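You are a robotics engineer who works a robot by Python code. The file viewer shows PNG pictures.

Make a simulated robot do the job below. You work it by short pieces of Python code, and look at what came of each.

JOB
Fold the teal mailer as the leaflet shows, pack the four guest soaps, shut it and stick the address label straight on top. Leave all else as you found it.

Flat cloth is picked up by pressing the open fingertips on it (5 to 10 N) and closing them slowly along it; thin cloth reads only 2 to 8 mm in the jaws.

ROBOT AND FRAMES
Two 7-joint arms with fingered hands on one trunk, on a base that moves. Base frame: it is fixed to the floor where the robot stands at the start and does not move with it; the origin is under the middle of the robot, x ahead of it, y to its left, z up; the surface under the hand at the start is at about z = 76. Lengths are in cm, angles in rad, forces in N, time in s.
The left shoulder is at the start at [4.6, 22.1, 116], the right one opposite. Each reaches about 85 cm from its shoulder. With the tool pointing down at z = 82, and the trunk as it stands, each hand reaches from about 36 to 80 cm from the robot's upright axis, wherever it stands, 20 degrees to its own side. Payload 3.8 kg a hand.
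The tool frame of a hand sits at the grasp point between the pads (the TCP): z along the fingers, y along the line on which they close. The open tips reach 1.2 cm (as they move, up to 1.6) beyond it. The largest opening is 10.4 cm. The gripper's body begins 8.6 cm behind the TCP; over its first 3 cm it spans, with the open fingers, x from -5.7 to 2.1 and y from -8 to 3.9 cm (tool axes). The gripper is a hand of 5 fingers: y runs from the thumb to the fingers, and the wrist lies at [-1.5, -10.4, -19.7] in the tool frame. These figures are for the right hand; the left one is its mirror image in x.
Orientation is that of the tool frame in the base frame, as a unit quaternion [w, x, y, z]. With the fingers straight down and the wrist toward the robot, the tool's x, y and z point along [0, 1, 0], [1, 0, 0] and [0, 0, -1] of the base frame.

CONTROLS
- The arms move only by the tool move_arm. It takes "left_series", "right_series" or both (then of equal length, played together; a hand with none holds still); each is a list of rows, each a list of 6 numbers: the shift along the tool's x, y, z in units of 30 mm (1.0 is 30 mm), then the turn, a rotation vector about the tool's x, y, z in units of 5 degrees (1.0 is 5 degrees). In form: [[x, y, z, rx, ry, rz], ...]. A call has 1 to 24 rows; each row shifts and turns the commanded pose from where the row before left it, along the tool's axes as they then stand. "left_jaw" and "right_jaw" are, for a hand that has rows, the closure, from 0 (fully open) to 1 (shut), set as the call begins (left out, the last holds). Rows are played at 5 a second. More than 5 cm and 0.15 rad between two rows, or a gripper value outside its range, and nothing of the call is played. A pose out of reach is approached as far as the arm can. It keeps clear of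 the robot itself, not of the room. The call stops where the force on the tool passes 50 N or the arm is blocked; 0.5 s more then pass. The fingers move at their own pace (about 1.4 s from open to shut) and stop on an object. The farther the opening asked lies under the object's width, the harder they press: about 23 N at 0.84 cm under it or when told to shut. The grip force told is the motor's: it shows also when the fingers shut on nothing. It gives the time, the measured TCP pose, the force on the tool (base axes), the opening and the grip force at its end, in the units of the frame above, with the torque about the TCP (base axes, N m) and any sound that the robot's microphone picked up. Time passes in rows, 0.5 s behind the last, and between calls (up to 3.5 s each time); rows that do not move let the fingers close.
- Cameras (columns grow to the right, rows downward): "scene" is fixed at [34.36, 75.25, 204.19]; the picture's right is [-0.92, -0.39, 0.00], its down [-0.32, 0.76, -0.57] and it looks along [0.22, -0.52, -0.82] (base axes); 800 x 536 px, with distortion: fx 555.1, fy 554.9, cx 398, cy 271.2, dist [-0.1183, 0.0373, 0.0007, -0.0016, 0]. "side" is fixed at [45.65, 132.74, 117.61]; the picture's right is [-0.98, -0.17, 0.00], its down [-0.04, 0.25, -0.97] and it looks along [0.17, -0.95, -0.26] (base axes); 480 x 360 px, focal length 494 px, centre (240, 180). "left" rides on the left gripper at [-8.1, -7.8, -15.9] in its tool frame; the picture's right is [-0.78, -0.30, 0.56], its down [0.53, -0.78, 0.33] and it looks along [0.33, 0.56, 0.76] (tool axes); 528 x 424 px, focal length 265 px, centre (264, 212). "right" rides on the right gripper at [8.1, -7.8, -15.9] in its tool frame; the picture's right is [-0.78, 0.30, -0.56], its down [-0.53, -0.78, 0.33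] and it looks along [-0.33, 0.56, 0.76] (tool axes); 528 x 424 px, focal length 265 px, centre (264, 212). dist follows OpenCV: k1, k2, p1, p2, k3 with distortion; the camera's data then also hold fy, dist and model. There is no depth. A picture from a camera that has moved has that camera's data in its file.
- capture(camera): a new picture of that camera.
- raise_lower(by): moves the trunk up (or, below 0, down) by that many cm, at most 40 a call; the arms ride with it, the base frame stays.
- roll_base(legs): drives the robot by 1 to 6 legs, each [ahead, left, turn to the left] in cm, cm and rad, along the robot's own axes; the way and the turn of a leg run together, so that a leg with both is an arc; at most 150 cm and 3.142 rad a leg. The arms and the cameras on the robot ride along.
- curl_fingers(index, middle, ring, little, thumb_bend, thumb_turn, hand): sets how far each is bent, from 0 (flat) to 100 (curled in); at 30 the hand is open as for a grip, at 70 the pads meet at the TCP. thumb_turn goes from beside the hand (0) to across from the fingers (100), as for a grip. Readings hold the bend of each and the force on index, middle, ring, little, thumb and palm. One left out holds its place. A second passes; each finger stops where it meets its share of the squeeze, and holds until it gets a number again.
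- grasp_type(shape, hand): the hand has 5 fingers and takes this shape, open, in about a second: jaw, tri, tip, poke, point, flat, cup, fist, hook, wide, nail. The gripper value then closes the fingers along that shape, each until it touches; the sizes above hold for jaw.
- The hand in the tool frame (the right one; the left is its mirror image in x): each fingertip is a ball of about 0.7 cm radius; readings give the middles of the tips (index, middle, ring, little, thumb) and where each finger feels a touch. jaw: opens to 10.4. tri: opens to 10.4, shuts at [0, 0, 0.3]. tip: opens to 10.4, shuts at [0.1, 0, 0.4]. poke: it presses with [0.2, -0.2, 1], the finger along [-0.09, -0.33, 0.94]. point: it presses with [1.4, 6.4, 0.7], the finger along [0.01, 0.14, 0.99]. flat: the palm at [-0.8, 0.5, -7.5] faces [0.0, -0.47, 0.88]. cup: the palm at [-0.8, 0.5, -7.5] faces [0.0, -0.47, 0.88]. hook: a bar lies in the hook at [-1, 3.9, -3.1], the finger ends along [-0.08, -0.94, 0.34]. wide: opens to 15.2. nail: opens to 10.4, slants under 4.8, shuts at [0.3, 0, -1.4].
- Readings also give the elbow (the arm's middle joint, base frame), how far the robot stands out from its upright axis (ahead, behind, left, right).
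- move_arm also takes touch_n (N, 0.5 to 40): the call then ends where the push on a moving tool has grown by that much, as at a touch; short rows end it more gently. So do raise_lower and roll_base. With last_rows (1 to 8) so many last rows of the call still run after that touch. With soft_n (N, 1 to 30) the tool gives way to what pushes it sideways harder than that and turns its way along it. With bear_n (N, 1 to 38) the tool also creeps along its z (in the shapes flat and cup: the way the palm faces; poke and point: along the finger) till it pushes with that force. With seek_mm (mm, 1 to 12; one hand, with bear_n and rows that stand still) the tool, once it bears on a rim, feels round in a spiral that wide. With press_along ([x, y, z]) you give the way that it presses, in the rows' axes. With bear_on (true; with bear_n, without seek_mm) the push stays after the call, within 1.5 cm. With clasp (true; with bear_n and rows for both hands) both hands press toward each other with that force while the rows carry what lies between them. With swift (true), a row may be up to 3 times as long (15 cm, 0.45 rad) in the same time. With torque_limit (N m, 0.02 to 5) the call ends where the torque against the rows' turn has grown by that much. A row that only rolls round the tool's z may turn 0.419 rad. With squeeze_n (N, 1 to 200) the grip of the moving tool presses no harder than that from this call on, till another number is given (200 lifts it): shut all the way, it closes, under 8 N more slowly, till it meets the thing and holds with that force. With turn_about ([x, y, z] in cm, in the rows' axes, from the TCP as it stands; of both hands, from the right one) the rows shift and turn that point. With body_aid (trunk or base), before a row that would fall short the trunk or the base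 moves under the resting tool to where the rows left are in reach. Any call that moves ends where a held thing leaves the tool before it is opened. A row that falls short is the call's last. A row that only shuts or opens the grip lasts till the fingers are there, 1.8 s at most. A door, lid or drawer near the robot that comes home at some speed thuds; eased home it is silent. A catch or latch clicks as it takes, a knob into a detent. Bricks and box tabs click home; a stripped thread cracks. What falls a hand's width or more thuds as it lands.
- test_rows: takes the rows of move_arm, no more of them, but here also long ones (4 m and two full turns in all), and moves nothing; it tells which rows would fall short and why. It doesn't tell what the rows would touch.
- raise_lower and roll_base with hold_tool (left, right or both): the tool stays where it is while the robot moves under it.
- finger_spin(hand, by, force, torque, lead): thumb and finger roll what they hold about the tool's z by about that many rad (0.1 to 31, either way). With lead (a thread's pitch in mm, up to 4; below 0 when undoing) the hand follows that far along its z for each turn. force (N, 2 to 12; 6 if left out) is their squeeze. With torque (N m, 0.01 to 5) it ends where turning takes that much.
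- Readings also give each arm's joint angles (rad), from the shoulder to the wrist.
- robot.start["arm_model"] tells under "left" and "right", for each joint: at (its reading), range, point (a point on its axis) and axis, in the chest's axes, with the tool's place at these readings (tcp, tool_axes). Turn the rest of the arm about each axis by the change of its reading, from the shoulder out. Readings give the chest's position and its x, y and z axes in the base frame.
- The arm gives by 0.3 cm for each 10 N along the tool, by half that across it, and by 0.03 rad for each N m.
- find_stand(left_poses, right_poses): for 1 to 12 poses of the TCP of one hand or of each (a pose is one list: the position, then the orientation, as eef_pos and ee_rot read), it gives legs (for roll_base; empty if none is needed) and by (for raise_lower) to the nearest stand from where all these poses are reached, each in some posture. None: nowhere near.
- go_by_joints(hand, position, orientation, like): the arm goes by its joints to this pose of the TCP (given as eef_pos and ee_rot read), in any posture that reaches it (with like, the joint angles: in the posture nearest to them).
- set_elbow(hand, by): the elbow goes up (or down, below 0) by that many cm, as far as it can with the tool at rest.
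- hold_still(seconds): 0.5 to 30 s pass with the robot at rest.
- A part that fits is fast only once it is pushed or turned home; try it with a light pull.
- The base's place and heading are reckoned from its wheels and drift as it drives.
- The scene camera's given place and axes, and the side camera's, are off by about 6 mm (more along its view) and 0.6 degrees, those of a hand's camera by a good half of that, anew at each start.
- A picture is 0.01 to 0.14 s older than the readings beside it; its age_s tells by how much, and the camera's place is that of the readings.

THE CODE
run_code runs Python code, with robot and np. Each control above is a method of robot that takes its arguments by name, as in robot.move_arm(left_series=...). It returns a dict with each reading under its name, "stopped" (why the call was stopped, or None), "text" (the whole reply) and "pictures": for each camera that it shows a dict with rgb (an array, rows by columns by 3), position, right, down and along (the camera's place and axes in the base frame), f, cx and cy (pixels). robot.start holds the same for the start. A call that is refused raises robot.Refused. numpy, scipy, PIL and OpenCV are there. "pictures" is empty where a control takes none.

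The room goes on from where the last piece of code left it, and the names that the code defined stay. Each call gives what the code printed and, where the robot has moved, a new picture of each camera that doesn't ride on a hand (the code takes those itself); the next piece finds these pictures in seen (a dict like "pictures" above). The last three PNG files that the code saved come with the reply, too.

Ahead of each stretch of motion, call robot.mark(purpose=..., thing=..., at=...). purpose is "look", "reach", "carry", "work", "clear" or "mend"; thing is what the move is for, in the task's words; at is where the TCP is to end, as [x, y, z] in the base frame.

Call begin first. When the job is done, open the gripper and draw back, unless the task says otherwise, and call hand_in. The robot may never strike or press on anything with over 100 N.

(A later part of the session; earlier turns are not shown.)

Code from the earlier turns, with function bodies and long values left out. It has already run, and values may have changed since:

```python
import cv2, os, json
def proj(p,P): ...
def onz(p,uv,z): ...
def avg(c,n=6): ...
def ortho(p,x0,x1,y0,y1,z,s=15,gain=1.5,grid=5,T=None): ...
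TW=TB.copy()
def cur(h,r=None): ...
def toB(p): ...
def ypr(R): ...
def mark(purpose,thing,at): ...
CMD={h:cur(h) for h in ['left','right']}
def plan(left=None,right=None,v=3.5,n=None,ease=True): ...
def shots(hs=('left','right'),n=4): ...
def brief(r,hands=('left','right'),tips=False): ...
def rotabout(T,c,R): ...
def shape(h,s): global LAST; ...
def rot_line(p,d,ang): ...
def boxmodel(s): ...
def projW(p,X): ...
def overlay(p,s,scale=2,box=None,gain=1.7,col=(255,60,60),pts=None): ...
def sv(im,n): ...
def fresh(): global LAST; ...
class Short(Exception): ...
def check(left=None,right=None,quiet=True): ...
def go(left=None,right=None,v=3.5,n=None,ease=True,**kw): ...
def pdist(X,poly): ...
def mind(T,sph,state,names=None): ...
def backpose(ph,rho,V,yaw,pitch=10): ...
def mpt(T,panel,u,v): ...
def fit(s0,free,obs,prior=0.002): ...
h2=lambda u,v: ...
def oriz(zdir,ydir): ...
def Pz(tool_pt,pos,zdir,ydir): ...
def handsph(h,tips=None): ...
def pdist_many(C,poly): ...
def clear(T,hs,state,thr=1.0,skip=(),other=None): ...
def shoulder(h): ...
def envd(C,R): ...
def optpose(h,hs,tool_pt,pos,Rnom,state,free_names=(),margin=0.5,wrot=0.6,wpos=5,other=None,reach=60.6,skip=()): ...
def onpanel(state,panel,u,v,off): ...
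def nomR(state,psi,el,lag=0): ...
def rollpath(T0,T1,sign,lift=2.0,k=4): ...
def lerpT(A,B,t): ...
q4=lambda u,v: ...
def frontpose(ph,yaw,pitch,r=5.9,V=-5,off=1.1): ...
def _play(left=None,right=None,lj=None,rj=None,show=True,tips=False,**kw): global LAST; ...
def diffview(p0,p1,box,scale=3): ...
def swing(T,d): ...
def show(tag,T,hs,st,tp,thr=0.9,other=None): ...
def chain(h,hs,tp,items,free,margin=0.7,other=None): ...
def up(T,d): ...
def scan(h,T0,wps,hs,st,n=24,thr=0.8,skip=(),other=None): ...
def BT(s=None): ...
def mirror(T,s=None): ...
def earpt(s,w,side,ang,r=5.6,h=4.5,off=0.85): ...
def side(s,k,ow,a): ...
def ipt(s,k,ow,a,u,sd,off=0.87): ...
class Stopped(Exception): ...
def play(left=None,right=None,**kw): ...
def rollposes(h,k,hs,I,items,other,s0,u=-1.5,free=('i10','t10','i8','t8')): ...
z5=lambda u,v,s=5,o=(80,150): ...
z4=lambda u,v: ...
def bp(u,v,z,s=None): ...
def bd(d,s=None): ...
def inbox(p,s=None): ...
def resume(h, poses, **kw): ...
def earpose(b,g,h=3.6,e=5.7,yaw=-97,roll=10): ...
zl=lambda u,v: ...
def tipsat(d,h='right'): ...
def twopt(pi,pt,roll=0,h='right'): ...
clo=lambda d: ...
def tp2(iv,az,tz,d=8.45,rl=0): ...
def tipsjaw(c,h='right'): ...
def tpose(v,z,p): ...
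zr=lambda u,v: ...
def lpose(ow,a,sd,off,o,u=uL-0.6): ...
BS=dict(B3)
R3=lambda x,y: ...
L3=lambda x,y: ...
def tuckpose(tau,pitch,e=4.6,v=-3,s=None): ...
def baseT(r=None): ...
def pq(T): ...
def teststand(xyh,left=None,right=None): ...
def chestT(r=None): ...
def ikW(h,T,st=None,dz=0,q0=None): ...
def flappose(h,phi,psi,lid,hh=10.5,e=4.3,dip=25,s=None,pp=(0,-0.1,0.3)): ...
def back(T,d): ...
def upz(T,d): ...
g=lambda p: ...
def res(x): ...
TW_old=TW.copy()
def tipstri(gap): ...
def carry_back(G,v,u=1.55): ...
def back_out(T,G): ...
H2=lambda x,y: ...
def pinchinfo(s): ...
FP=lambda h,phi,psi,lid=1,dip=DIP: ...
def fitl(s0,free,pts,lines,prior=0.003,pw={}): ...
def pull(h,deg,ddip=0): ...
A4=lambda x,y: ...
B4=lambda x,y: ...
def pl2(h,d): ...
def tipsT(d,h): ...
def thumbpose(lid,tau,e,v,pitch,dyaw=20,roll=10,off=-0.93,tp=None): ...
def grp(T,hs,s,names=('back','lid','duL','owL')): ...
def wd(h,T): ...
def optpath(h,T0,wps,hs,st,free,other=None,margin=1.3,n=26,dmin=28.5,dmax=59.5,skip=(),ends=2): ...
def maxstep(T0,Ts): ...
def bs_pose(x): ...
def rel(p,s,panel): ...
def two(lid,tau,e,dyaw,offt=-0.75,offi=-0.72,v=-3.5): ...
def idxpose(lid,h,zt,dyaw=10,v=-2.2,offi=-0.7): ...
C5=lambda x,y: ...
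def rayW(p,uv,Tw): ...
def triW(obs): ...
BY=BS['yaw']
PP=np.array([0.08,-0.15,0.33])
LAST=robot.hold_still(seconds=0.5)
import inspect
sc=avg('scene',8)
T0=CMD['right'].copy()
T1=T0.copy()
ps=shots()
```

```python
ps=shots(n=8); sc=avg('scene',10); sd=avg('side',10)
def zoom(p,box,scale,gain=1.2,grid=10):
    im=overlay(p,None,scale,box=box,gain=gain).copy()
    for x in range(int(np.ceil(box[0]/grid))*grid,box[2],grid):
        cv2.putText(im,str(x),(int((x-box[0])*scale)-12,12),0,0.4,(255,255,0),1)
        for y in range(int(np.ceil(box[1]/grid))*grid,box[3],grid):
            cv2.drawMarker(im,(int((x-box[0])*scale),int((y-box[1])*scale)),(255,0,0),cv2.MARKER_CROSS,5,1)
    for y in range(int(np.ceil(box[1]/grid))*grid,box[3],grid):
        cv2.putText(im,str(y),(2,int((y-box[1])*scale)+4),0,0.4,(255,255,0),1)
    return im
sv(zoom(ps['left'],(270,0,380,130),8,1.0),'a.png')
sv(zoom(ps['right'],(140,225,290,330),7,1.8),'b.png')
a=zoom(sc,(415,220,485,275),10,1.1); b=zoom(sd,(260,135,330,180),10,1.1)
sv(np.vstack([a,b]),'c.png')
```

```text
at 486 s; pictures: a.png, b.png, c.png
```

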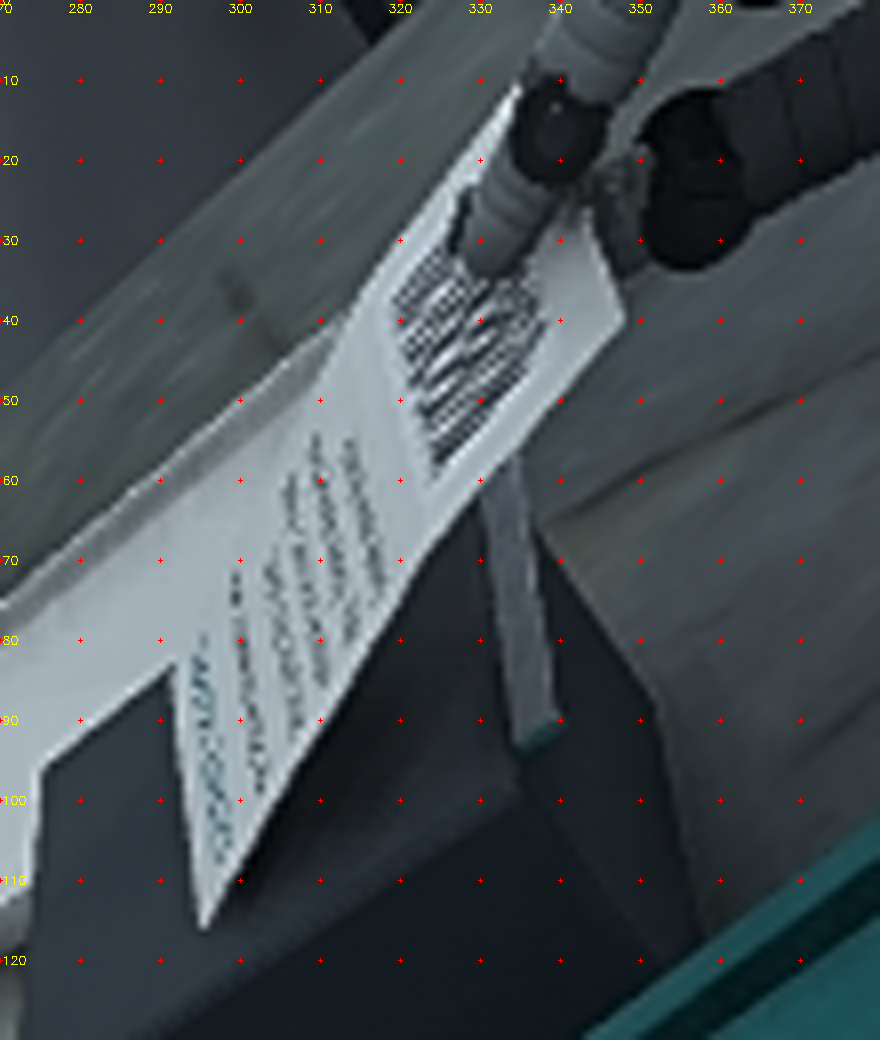

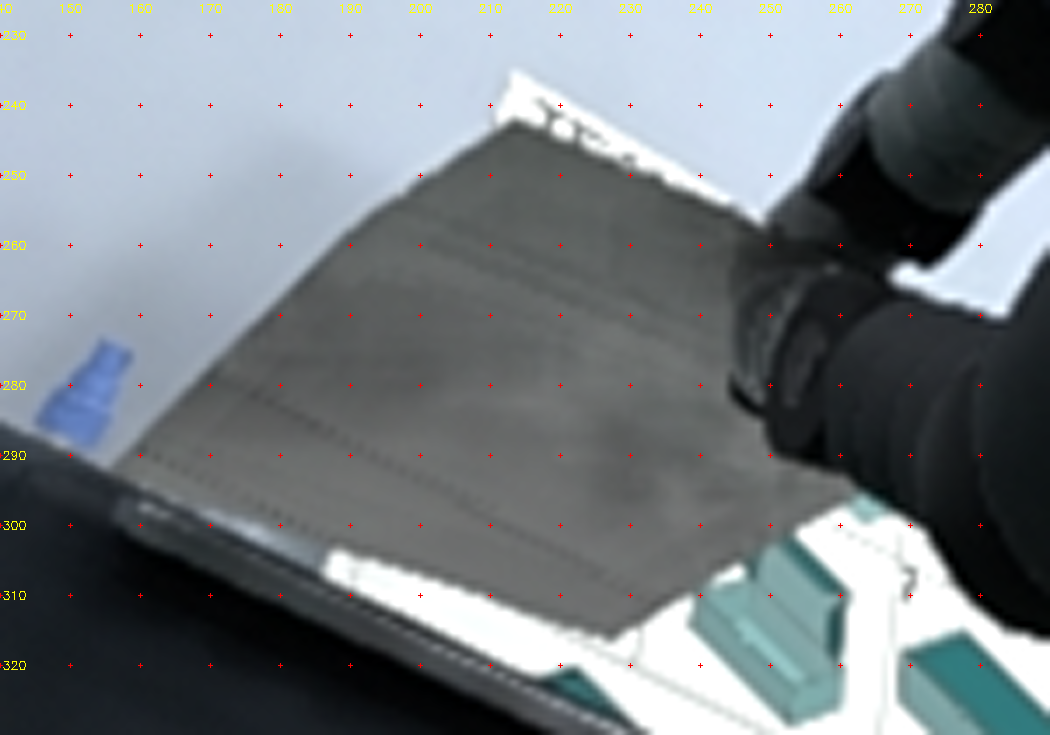

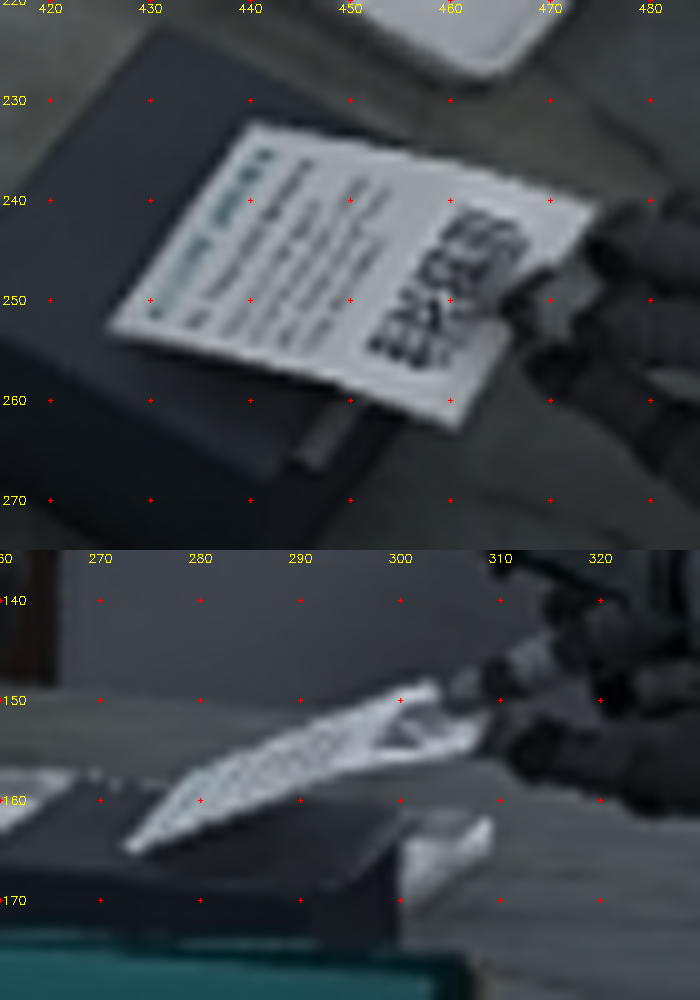

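```python
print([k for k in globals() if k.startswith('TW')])
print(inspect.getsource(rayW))
L_,R_=ps['left'],ps['right']
Tsc=globals().get('TW0',TW)
print('NL',triW([(L_,(348.3,39.7),TW),(R_,(213.5+1,242-4),TW)]))
for nm in [k for k in globals() if k.startswith('TW') and k!='TWi']:
    T_=globals()[nm]
    try:
        print(nm)
        print(' NL',triW([(L_,(348.3,39.7),TW),(sc,(460.6,263),T_),(sd,(308,154.5),T_)]))
        print(' NR',triW([(L_,(335,10.3),TW),(sc,(474.8,240.5),T_),(sd,(303,148),T_)]))
        print(' FL',triW([(L_,(295.3,116.5),TW),(sc,(425.5,252.7),T_),(sd,(272,165),T_)]))
        print(' FR',triW([(R_,(228.5,312.3),TW),(sc,(440,232.2),T_),(sd,(279,157.5),T_)]))
    except Exception as e: print(e)
```

```text
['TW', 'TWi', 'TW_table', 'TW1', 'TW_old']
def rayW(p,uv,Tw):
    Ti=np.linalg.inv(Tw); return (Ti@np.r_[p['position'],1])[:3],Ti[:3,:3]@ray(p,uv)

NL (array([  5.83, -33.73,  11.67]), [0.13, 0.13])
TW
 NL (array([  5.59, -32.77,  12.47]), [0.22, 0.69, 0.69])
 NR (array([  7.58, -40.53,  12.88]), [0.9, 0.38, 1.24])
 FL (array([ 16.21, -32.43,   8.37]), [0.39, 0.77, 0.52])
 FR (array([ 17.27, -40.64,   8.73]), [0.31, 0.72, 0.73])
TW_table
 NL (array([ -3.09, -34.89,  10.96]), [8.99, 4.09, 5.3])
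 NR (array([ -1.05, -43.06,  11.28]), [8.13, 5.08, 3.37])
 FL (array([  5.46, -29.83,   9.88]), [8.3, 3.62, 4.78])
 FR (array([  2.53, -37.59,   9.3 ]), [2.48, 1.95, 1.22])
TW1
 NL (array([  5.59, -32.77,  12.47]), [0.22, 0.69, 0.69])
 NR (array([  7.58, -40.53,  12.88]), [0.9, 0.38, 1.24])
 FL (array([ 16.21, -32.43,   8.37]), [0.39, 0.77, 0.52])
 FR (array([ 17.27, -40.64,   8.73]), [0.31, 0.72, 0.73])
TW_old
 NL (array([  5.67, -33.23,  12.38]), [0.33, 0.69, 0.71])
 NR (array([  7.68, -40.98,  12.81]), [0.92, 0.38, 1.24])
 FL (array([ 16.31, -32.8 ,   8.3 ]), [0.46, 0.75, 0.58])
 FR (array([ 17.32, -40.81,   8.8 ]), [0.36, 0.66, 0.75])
at 486 s; pictures: none, as the robot has not moved
```

```python
from scipy.optimize import least_squares
from scipy.spatial.transform import Rotation as Rot
LL,LWd=11.4,7.6
def labpts(x,nseg=3):
    # x: near edge centre (3), yaw, roll, dips...
    c=np.array(x[:3]); R0=Rot.from_euler('z',x[3],degrees=True).as_matrix()@Rot.from_euler('y',x[5],degrees=True).as_matrix()@Rot.from_euler('x',x[4],degrees=True).as_matrix()
    w=R0[:,1]; pts=[c]; 
    for k in range(nseg):
        Rk=R0@Rot.from_euler('y',x[5+k]-x[5],degrees=True).as_matrix()
        pts.append(pts[-1]+Rk[:,0]*LL/nseg)
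    pts=np.array(pts); return pts+w*LWd/2, pts-w*LWd/2
def prT(p,X,T): return proj(p,np.asarray(X)@T[:3,:3].T+T[:3,3])
def dpoly(q,uv):
    best=1e9
    for i in range(len(uv)-1):
        a,b=uv[i],uv[i+1]; t=np.clip((q-a)@(b-a)/((b-a)@(b-a)),0,1); d=np.linalg.norm(q-a-t*(b-a))
        if d<abs(best):
            best=d*np.sign(np.cross(b-a,q-a))
    return best
obs=[(L_,TW,{'NL':(348.3,39.7),'NR':(335,10.3),'FL':(295.3,116.5)},[('L',(335,55.5)),('L',(323,70)),('L',(308,94)),('R',(319,31)),('R',(310,47)),('F',(291.5,84))]),
     (R_,TW,{'NL':(213.5,242),'FR':(227.5,316.3)},[('L',(194,255)),('L',(170,279)),('L',(157,291)),('R',(260,297.5)),('F',(190,303.7)),('N',(243,255))]),
     (sc,TW_old,{'NL':(460.6,263),'NR':(474.8,240.5),'FL':(425.5,252.7),'FR':(440,232.2)},[]),
     (sd,TW_old,{'NL':(308,154.5),'NR':(303,148),'FL':(272,165),'FR':(279,157.5)},[])]
def labres(x,obs,pri):
    A,B=labpts(x[:8]); r=[]
    for j,(p,T,cs,es) in enumerate(obs):
        off=x[8+2*j:10+2*j]; a=prT(p,A,T)+off; b=prT(p,B,T)+off
        C={'NL':a[0],'NR':b[0],'FL':a[-1],'FR':b[-1]}
        for k,v in cs.items(): r+=list((C[k]-np.array(v))/0.6)
        E={'L':a,'R':b,'N':np.array([a[0],b[0]]),'F':np.array([a[-1],b[-1]])}
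        for k,v in es: r.append(dpoly(np.array(v,float),E[k])/0.6)
        r+=list((off-np.array(pri[j][0]))/pri[j][1])
    return np.array(r)
pri=[((0,0),2),((-1,4),1.5),((0,0),4),((0,0),4)]
f=least_squares(labres,np.r_[6.5,-37.5,12.2,4,0,12,20,30,np.zeros(8)],args=(obs,pri))
print(f.x.round(2), np.sqrt(np.mean(f.fun**2)).round(2)); print(f.fun.round(1))
A,B=labpts(f.x[:8]); print(A.round(2),B.round(2))
Tr=cur('right'); print('pinch',(Tr@np.r_[PP,1])[:3].round(2))
XL0=f.x.copy(); Tr0=Tr.copy()
```

```text
[  6.39 -37.45  12.04   4.49  -7.24  12.73  26.45  25.33   0.22  -2.2
   0.08   3.88  -1.88  -1.98   0.21  -2.42] 2.23
[-0.8  1.7  1.5 -1.5  0.2 -0.5 -0.2 -0.6  1.1  0.3 -0.3  1.3  0.1 -1.1
  1.5  0.2 -1.  -0.2  0.  -0.6  0.4 -0.7 -0.9  0.   0.7 -0.1  0.2 -0.9
 -0.3  0.2  0.5  0.6 -0.3  0.2 -0.5 -0.5 -4.9  0.7 12.3 -1.9 -3.4  1.3
 -4.  -0.   0.1 -0.6]
[[  5.99 -33.7   11.57]
 [  9.69 -33.41  10.74]
 [ 13.09 -33.25   9.05]
 [ 16.52 -33.09   7.43]] [[  6.79 -41.2   12.51]
 [ 10.49 -40.9   11.67]
 [ 13.89 -40.75   9.98]
 [ 17.32 -40.59   8.37]]
pinch [  7.61 -37.42  11.9 ]
at 486 s; pictures: none, as the robot has not moved
```

```python
obs[3]=(sd,TW_old,{'NR':(303,148),'FL':(272,165),'FR':(279,157.5)},[])
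f=least_squares(labres,f.x,args=(obs,pri))
print(f.x.round(2), np.sqrt(np.mean(f.fun**2)).round(2))
A,B=labpts(f.x[:8]); print(A.round(2),B.round(2))
XL0=f.x.copy()
def labT(x):
    T=np.eye(4); T[:3,3]=x[:3]; T[:3,:3]=Rot.from_euler('z',x[3],degrees=True).as_matrix()@Rot.from_euler('y',x[5],degrees=True).as_matrix()@Rot.from_euler('x',x[4],degrees=True).as_matrix(); return T
G=np.linalg.inv(Tr0)@labT(XL0)   # label's near segment in the tool
print(G.round(3))
def toolfor(u,v,z,dip,dyaw=0,roll=0): return labT(np.r_[bp(u,v,z,BS),BY+dyaw,roll,dip])@np.linalg.inv(G)
Th=toolfor(-4.6,-2,13.9,13)
print(Th[:3,3].round(2),ypr(Th[:3,:3]).round(1),wd('right',Th))
Tl=toolfor(-5.2,-2,9.7,13)
print(Tl[:3,3].round(2),ypr(Tl[:3,:3]).round(1),wd('right',Tl))
```

```text
[  6.39 -37.48  12.04   4.25  -7.27  12.71  26.55  25.44   0.2   -1.96
  -0.51   3.49  -2.02  -1.86  -0.87  -2.26] 2.11
[[  6.01 -33.73  11.57]
 [  9.7  -33.46  10.74]
 [ 13.1  -33.32   9.04]
 [ 16.53 -33.17   7.42]] [[  6.78 -41.23  12.51]
 [ 10.47 -40.96  11.67]
 [ 13.87 -40.82   9.98]
 [ 17.3  -40.67   8.36]]
[[ 0.012  0.992  0.128  0.093]
 [-0.029 -0.128  0.991 -0.245]
 [ 1.    -0.015  0.027 -0.894]
 [ 0.     0.     0.     1.   ]]
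[  4.71 -16.12  14.05] [14.6 78.5  7. ] 44.999684767481625
[  4.14 -16.3    9.85] [14.6 78.5  7. ] 47.8872057094692
at 486 s; pictures: none, as the robot has not moved
```

```python
T0=CMD['right'].copy()
Ta=lerpT(T0,Th,0.18); Ta[2,3]=14.7; Ta[:2,3]=T0[:2,3]+0.10*(Th[:2,3]-T0[:2,3])
Tb=lerpT(T0,Th,0.6); Tb[2,3]=15.2
pl=plan(right=[Ta,Tb,Th],n=14)
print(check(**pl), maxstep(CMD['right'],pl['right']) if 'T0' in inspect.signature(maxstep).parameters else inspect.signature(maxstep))
print(np.array([T[:3,3] for T in pl['right']]).round(1))
```

```text
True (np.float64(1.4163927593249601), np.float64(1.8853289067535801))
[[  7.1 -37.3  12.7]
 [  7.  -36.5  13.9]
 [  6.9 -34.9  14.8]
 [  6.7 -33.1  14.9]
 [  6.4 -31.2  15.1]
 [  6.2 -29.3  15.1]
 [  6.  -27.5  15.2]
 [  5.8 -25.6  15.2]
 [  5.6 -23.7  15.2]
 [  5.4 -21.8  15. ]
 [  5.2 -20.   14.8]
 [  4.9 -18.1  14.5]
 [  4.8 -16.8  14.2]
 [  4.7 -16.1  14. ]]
at 488 s; pictures: scene, side
```

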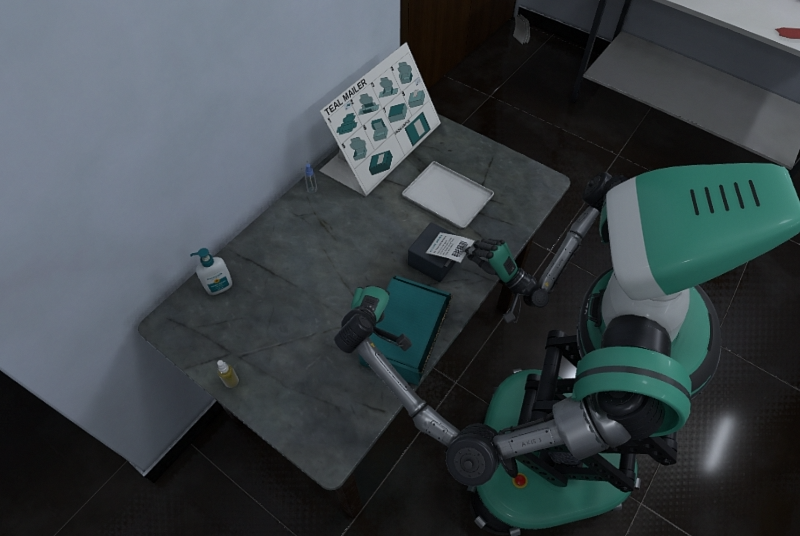

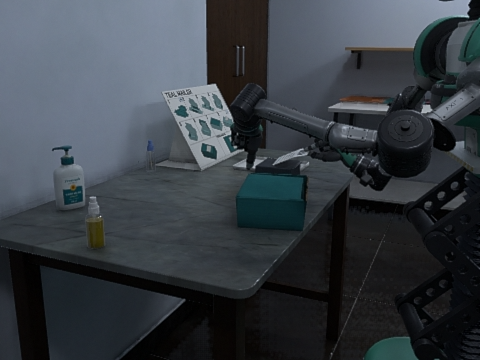

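```python
Th=toolfor(-4.4,-2,14.4,13)
Ta=lerpT(T0,Th,0.18); Ta[2,3]=14.9; Ta[:2,3]=T0[:2,3]+0.10*(Th[:2,3]-T0[:2,3])
Tb=lerpT(T0,Th,0.6); Tb[2,3]=15.4
pl=plan(right=[Ta,Tb,Th],n=14)
hsR=handsph('right',np.array(LAST['right_fingertips'])); hsL=handsph('left',np.array(LAST['left_fingertips']))
bad=[clear(T,hsR,BS,1.0,('label',),other=(cur('left'),hsL)) for T in pl['right']]
print(bad)
if not any(bad):
    mark('carry','address label',Th[:3,3])
    r=play(**pl)
    ps=shots(n=8)
    sv(overlay(ps['left'],BS,2,gain=1.3),'a.png'); sv(overlay(ps['right'],BS,2),'b.png')
```

```text
[{}, {}, {}, {}, {}, {}, {}, {}, {}, {}, {}, {}, {}, {}]
t 491.8 stopped: 
  right W [  4.83 -15.96  14.65] ypr [14.8 79.   7.1] F [-0.1 -0.5  0.8] gap 0.0 tip ff [13.5, 0.0, 0.0, 0.0, 12.7, 0.0] elb [-14. -54.  15.]
     right_touch [[0.09, -0.17, 0.34], None, None, None, [0.01, -0.16, 0.32]]
at 494 s; pictures: scene, side, a.png, b.png
```

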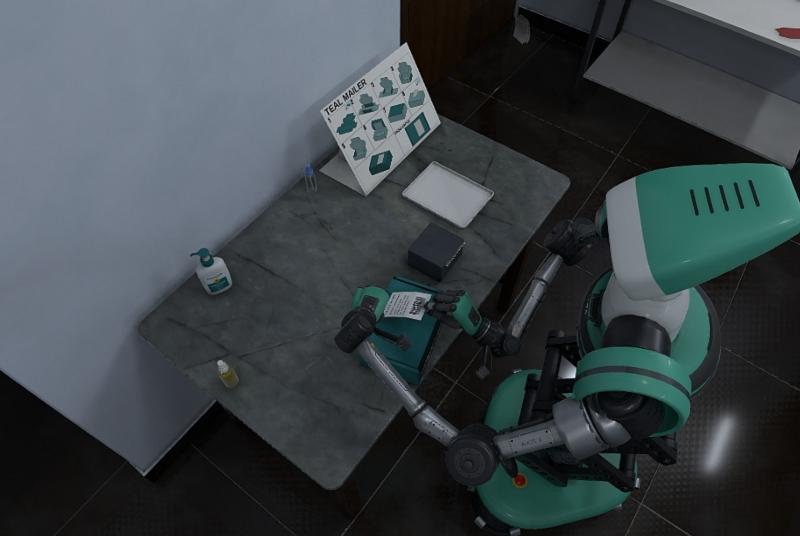

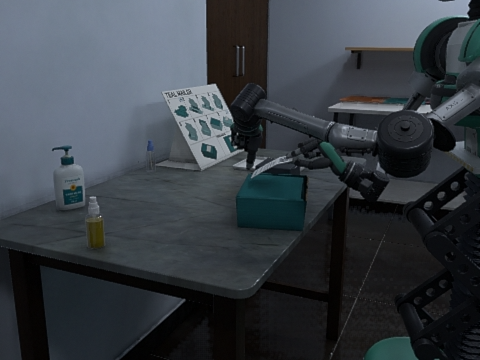

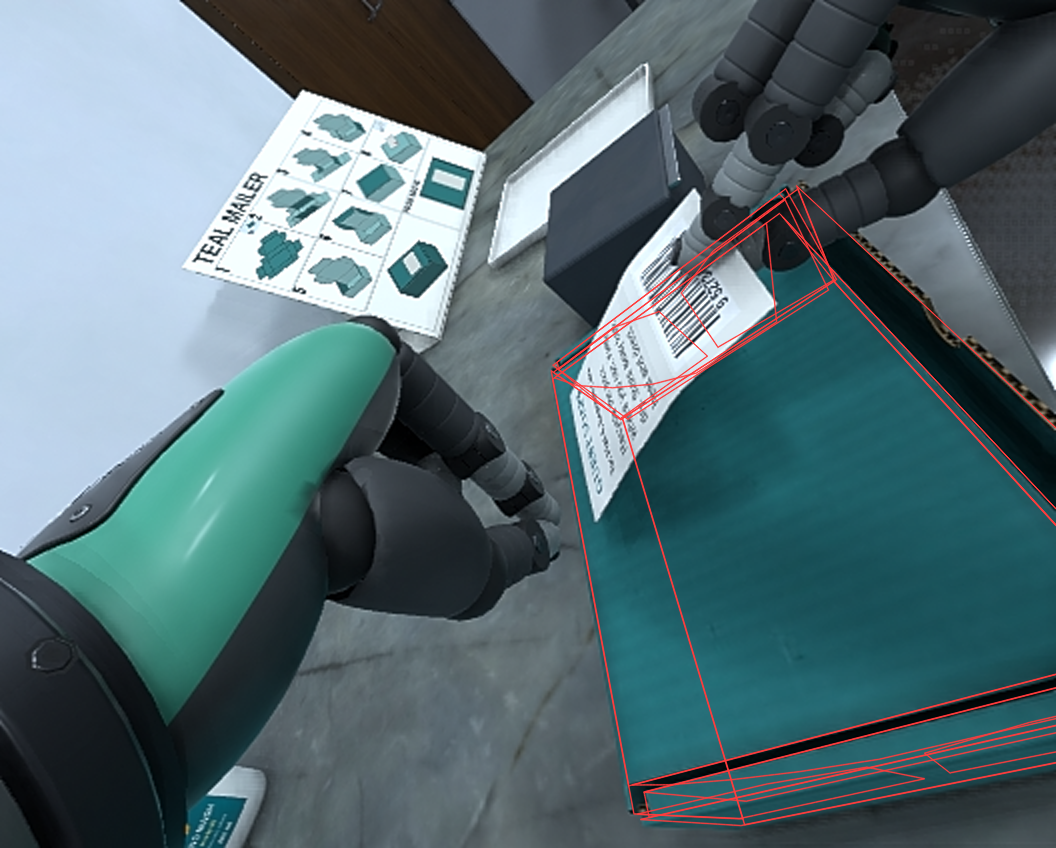

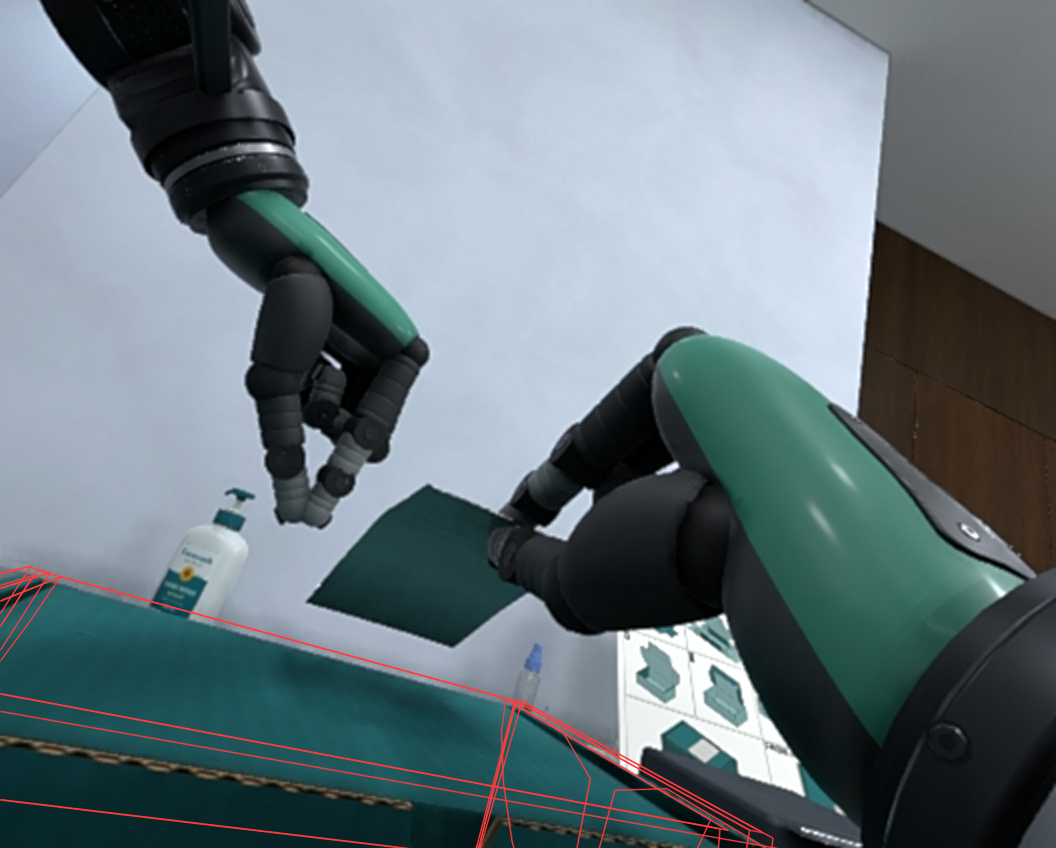

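```python
sc=avg('scene',10); sd=avg('side',10)
L_,R_=ps['left'],ps['right']
sv(zoom(L_,(270,85,410,270),6,1.2),'a.png')
sv(zoom(R_,(140,230,280,335),7,1.8),'b.png')
a=zoom(sc,(370,270,460,340),9,1.3); b=zoom(sd,(230,140,320,185),9,1.3)
sv(np.vstack([a,b]),'c.png')
```

```text
at 498 s; pictures: a.png, b.png, c.png
```

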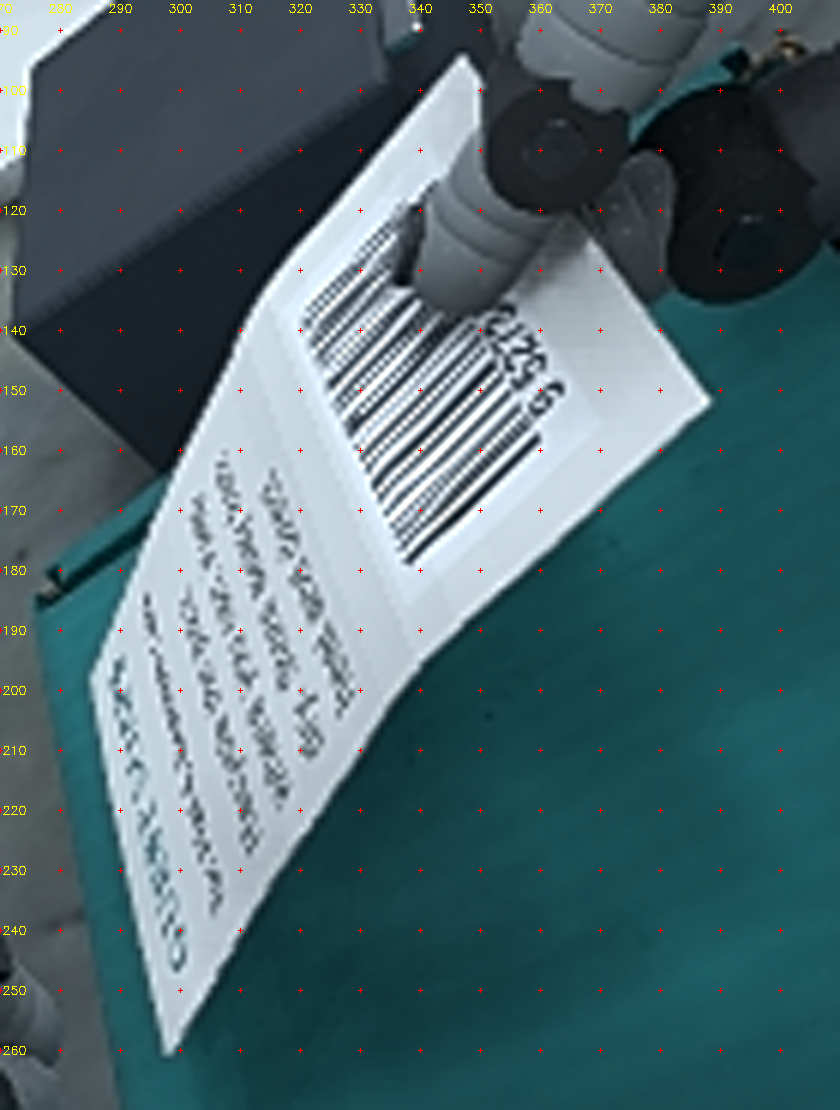

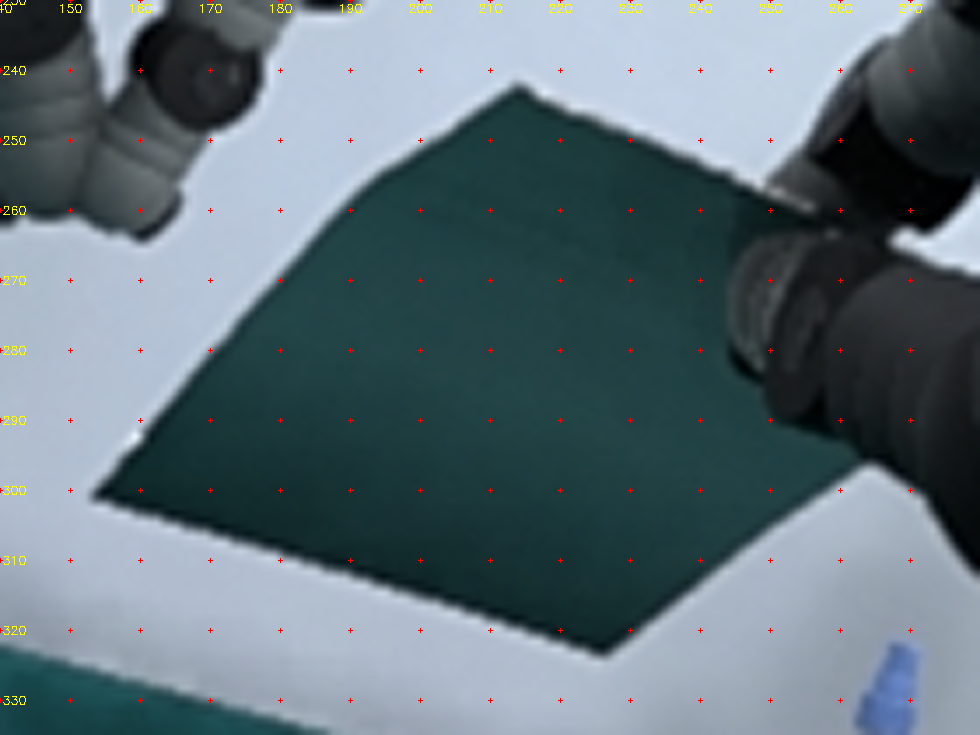

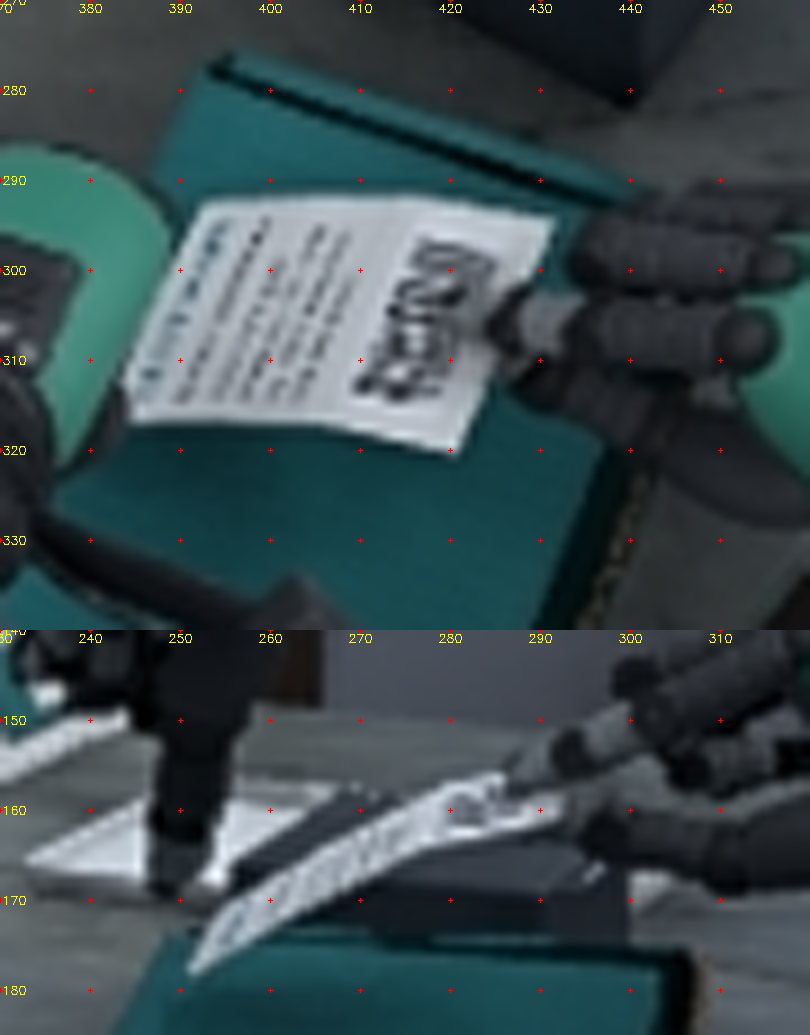

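```python
def labpts2(x):
    # c(3),yaw,roll,d1,d2,d3,s1,s2,L,W
    c=np.array(x[:3]); R0=Rot.from_euler('ZYX',[x[3],x[5],x[4]],degrees=True).as_matrix()
    w=R0[:,1]; pts=[c]; ls=[x[8],x[9],x[10]-x[8]-x[9]]
    for k in range(3):
        Rk=R0@Rot.from_euler('y',x[5+k]-x[5],degrees=True).as_matrix(); pts.append(pts[-1]+Rk[:,0]*ls[k])
    pts=np.array(pts); return pts+w*x[11]/2, pts-w*x[11]/2
def camadj(p,d):
    q=dict(p); Rr=Rot.from_rotvec(np.radians(d[3:6])).as_matrix()
    q['position']=np.array(p['position'])+d[:3]
    for k in ('right','down','along'): q[k]=Rr@np.array(p[k])
    return q
bm=boxmodel(BS)[0]; print(bm.keys()); print(np.array([inbox(p,BS) for p in bm['lid']]).round(2))
sv(zoom(L_,(260,170,400,424),4,1.6),'a.png'); sv(zoom(L_,(370,80,528,380),4,1.6),'b.png'); sv(zoom(R_,(0,270,400,424),3,2.0,grid=20),'c.png')
```

```text
dict_keys(['floor', 'front', 'back', 'lid', 'tuck', 'feL', 'beL', 'duL', 'owL', 'spL', 'iwL', 'feR', 'beR', 'duR', 'owR', 'spR', 'iwR'])
[[  8.14 -10.75   7.34]
 [ -6.96 -10.75   7.19]
 [ -6.96  10.75   7.19]
 [  8.14  10.75   7.34]]
at 498 s; pictures: a.png, b.png, c.png
```

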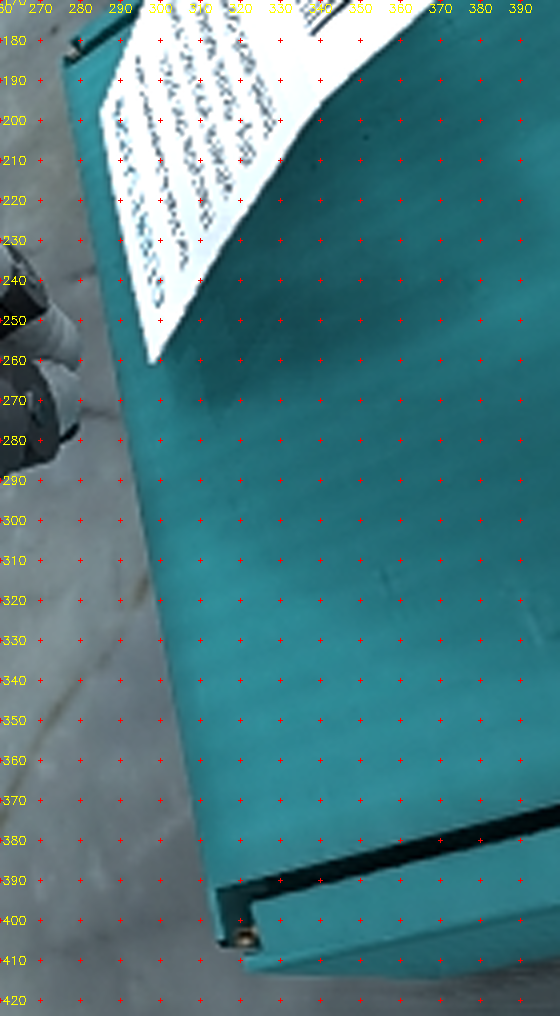

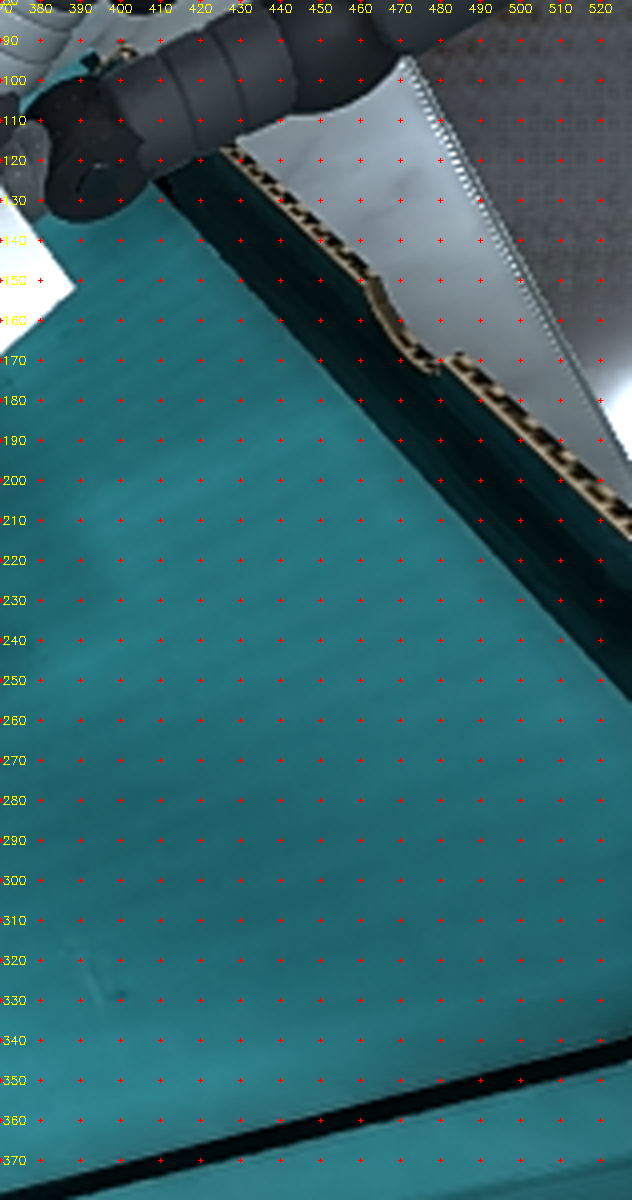

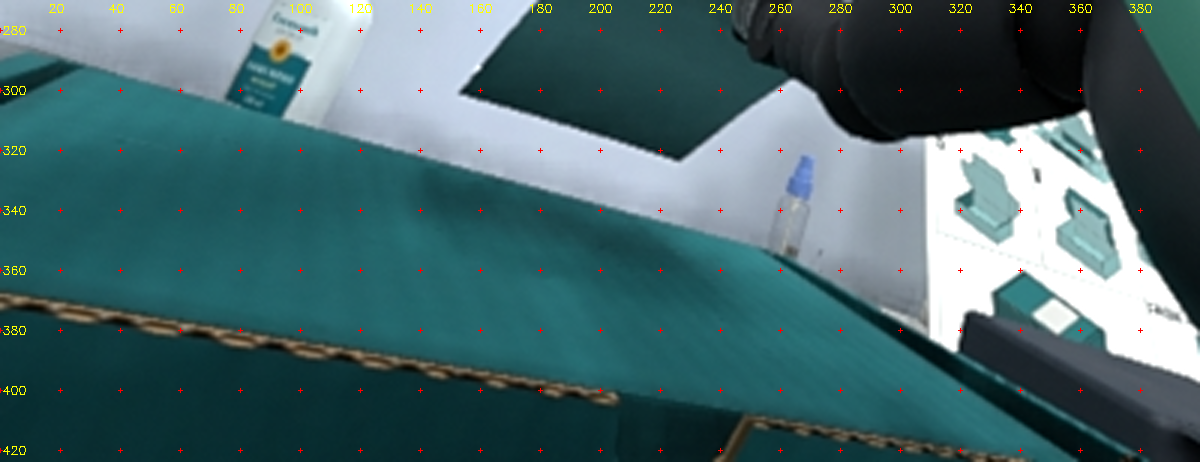

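```python
def lidpts(y):
    R=Rot.from_euler('ZYX',[y[3],y[4],y[5]],degrees=True).as_matrix(); c=np.array(y[:3])
    return {k:c+R@np.array(v) for k,v in dict(BR=(7.55,-10.75,0),BL=(7.55,10.75,0),FR=(-7.55,-10.75,0),FL=(-7.55,10.75,0)).items()}
def dline(q,a,b): 
    d=b-a; return (d[0]*(q-a)[1]-d[1]*(q-a)[0])/np.linalg.norm(d)
OB=[(L_,TW,{'NL':(388.5,152),'NR':(347.2,93.5),'FL':(298,261.3),'FR':(284.8,198.5)},
     [('L',q) for q in [(364,174),(340,196),(335,201.5),(320,224.5),(309,242.5)]]+[('R',q) for q in [(330,113.5),(318.5,127),(313,134),(310,139),(300,161.5),(290,186)]]+[('N',(370,127))],
     [('B',q) for q in [(276,186),(286,240),(294.5,283),(303,330),(314,392)]]+[('L',q) for q in [(314.5,392.3),(370,378.5),(450,357.5),(527,339)]]+[('F',q) for q in [(409,125),(440,159),(480,203),(527,255)]]+[('R',q) for q in [(276,186.5),(294.5,174.5)]],(0.3,0.35)),
    (R_,TW,{'NL':(214,242),'FL':(153,301),'FR':(226.5,323.8)},
     [('L',q) for q in [(203,249),(194,255),(188,260.5),(170,281)]]+[('R',q) for q in [(262,297),(245,309)]]+[('F',(190,312)),('N',(248,256.5))],
     [('B',q) for q in [(28,291),(75,304),(140,322.3),(187,335),(255,353.5)]]+[('R',q) for q in [(256,354),(300,384),(358,423)]]+[('L',q) for q in [(28,291.5),(0,305)]]+[('F',q) for q in [(207,401.5),(246,408)]],(0.3,0.35)),
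    (sc,TW_old,{'NL':(420.7,320.7),'NR':(431.8,294.3),'FR':(392.6,292.4)},[('L',(386,316.8)),('L',(405,317.3)),('R',(413,291.5)),('F',(384,312))],
     [('B',(392.3,278.5)),('B',(387,290)),('R',(393,278.5)),('R',(436,293)),('F',(437,320)),('F',(429,339))],(0.8,0.4)),
    (sd,TW_old,{'NR':(286,155.5),'FL':(251,178.6),'FR':(254,170.5)},[],[('B',(248,174)),('B',(242.5,184))],(0.8,0.4))]
def jres(x,OB,det=False):
    A,B=labpts2(x[:12]); Ld=lidpts(x[12:18]); r=[]; out=[]
    for j,(p,T,cs,es,ls,sg) in enumerate(OB):
        d=x[18+6*j:24+6*j]; q=camadj(p,d); a=prT(q,A,T); b=prT(q,B,T); n0=len(r)
        C={'NL':a[0],'NR':b[0],'FL':a[-1],'FR':b[-1]}
        for k,v in cs.items(): r+=list((C[k]-np.array(v))/0.6)
        E={'L':a,'R':b,'N':np.array([a[0],b[0]]),'F':np.array([a[-1],b[-1]])}
        for k,v in es: r.append(dpoly(np.array(v,float),E[k])/0.6)
        U={k:prT(q,v[None],T)[0] for k,v in Ld.items()}
        EE={'B':('BR','BL'),'F':('FR','FL'),'L':('BL','FL'),'R':('BR','FR')}
        for k,v in ls: r.append(dline(np.array(v,float),U[EE[k][0]],U[EE[k][1]])/0.7)
        r+=list(d[:3]/sg[0])+list(d[3:]/sg[1]); out.append(np.round(r[n0:],1))
    r+=[(x[10]-11.4)/0.15,(x[11]-7.6)/0.15,(x[9]-0.8)/0.3]
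    return out if det else np.array(r)
x0=np.r_[bp(-4.4,-2,14.5,BS),BY,0,13,23,33,4.2,0.8,11.4,7.6,bp(0.6,0,7.35,BS),BY,-0.5,0,np.zeros(24)]
import warnings; warnings.filterwarnings('ignore')
f=least_squares(jres,x0,args=(OB,),loss='soft_l1')
x=f.x; print(x[:12].round(2)); print('lid',x[12:18].round(2),inbox(x[12:15],BS).round(2)); print(x[18:].reshape(-1,6).round(2))
for o in jres(x,OB,True): print(o)
A,B=labpts2(x[:12]); print(np.array([inbox(p,BS) for p in A]).round(2)); print(np.array([inbox(p,BS) for p in B]).round(2))
print('pinch',inbox((cur('right')@np.r_[PP,1])[:3],BS).round(2))
```

```text
[  3.95 -15.88  14.43  16.44  -0.63  13.38  24.89  32.78   3.9    0.86
  11.45   7.57]
lid [  8.15 -12.84   7.15  16.49  -1.65  -0.48] [0.57 0.01 7.05]
[[-0.03 -0.06 -0.18  0.22 -0.21  0.03]
 [ 0.06 -0.03  0.2  -0.48  0.11  0.01]
 [-0.34  0.07  0.08  0.16  0.11 -0.12]
 [ 0.11  0.74 -0.16  0.17  0.08  0.04]]
[-0.1  0.2 -0.8  1.   0.2 -0.6 -0.2 -0.3  0.1 -0.4 -0.   0.3  0.4  0.4
  0.5 -0.  -0.  -0.  -0.3 -0.5 -0.4 -0.3 -1.  -0.7  0.1  0.8  0.8 -0.9
 -0.1 -0.1 -0.   0.3  0.9 -1.2  0.1 -0.1 -0.2 -0.6  0.6 -0.6  0.1]
[ 0.5 -0.4 -0.2 -0.1  0.7 -0.5  0.2 -0.  -0.6 -0.2 -0.4  0.9 -0.4 -0.2
  1.   0.5 -0.6 -0.7 -1.  -0.8 -0.4 -0.5  0.5 -0.  -0.1 -0.3  0.2 -0.1
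  0.7 -1.4  0.3  0. ]
[ 0.2 -0.5 -0.2  0.8  0.2 -0.2 -0.2 -0.5  0.3  0.8 -0.1 -0.5 -0.1 -0.7
  0.7  1.  -0.4  0.1  0.1  0.4  0.3 -0.3]
[11.2 -1.6 -1.5  0.1 -0.3  1.1  0.   0.1  0.1  0.9 -0.2  0.4  0.2  0.1]
[[-4.32  2.1  14.28]
 [-0.53  2.07 13.38]
 [ 0.25  2.06 13.02]
 [ 5.87  1.99  9.4 ]]
[[-4.37 -5.47 14.37]
 [-0.57 -5.5  13.46]
 [ 0.21 -5.51 13.1 ]
 [ 5.83 -5.58  9.48]]
pinch [-3.23 -1.91 14.35]
at 498 s; pictures: none, as the robot has not moved
```

```python
XJ=x.copy()
Trm=cur('right'); G=np.linalg.inv(Trm)@labT(x)
TL=np.eye(4); TL[:3,3]=x[12:15]; TL[:3,:3]=Rot.from_euler('ZYX',x[15:18],degrees=True).as_matrix()   # lid frame, origin mid lid top
def lp(a,b,c): return (TL@np.array([a,b,c,1.]))[:3]
def inlid(p): return (np.linalg.inv(TL)@np.r_[p,1])[:3]
s1,s2,Lb=x[8],x[9],x[10]; s3=Lb-s1-s2
UF=-0.12+Lb/2; VL=-2.0
def lay(d1,d3,hfar=0.0):
    d2=d1+(d3-d1)*0.58; c=np.cos; s=np.sin; a1,a2,a3=np.radians([d1,d2,d3])
    T=np.eye(4); T[:3,:3]=Rot.from_euler('y',d1,degrees=True).as_matrix()
    T[:3,3]=[UF-s1*c(a1)-s2*c(a2)-s3*c(a3),VL,hfar+s1*s(a1)+s2*s(a2)+s3*s(a3)]
    return TL@T@np.linalg.inv(G)
print('far edge now',inlid((A[-1]+B[-1])/2).round(2),'target',UF)
d10,d30=x[5]+1.65,x[7]+1.65
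BS2=dict(BS); BS2['lid']=BS['lid']+1.0
print(BS); 
for d1,d3,h in [(d10,d30,2.2),(d10,d30,0),(18,25,0),(22,15,0),(26,6,0),(28,3,0),(30,2,0),(32,1,0)]:
    T=lay(d1,d3,h); C=hsR[0][:,:3]@T[:3,:3].T+T[:3,3]; Cl=np.array([inlid(c) for c in C]); zz=Cl[:,2]-hsR[0][:,3]; m=Cl[:,0]>-9.5
    i=np.argmin(np.where(m,zz,99))
    print(round(d1,1),round(d3,1),inlid(T[:3,3]).round(2),ypr(T[:3,:3]).round(1),'wd',round(wd('right',T),1),'low',hsR[1][i],zz[i].round(2),Cl[i].round(1),clear(T,hsR,BS,0.8,('label',)))
print(inlid(cur('left')[:3,3]).round(2),ypr(cur('left')[:3,:3]).round(1))
```

```text
far edge now [ 5.36 -1.78  2.23] target 5.603341862079086
{'duR': 90, 'x': 7.612082061288827, 'y': -13.009885426670245, 'yaw': 16.921520391674147, 'z': -0.05, 'back': 86.41763843903574, 'front': 85.24464304925019, 'lid': 94.13773858752965, 'feL': 90, 'feR': 90, 'beR': 90, 'beL': 90, 'owR': 90, 'spR': 90, 'iwR': 90, 'owL': 90, 'spL': 90, 'iwL': 90, 'tuck': 84.0, 'duL': 90}
15.0 34.4 [-3.62 -2.32  7.57] [14.7 78.9  7.3] wd 44.9 low t5 5.36 [-8.1 -1.8  6.4] {}
15.0 34.4 [-3.62 -2.32  5.37] [14.7 78.9  7.3] wd 46.5 low t5 3.16 [-8.1 -1.8  4.2] {}
18 25 [-4.13 -2.32  4.51] [14.3 75.9  7.1] wd 46.0 low t5 2.54 [-8.6 -1.8  3.5] {}
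22 15 [-4.44 -2.32  3.55] [13.7 71.9  7. ] wd 45.3 low t7 1.86 [-7.5 -2.   2.9] {}
26 6 [-4.54 -2.32  2.66] [13.2 67.9  6.8] wd 44.7 low t10 1.15 [-4.6 -2.2  2. ] {'front': 't5 0.7', 'lid': 't7 0.8', 'tuck': 't7 0.8'}
28 3 [-4.5  -2.32  2.39] [13.  65.9  6.6] wd 44.3 low t10 0.89 [-4.6 -2.2  1.7] {'front': 't5 0.6', 'lid': 't10 0.5', 'tuck': 't7 0.6'}
30 2 [-4.44 -2.32  2.36] [12.7 63.9  6.5] wd 43.8 low t10 0.87 [-4.6 -2.2  1.7] {'front': 't5 0.8', 'lid': 't10 0.5', 'tuck': 't7 0.7'}
32 1 [-4.38 -2.32  2.34] [12.5 61.9  6.4] wd 43.3 low t10 0.85 [-4.5 -2.2  1.7] {'lid': 't10 0.5', 'tuck': 't7 0.8'}
[5.64 3.47 6.43] [-68.2  14.    5.3]
at 498 s; pictures: none, as the robot has not moved
```

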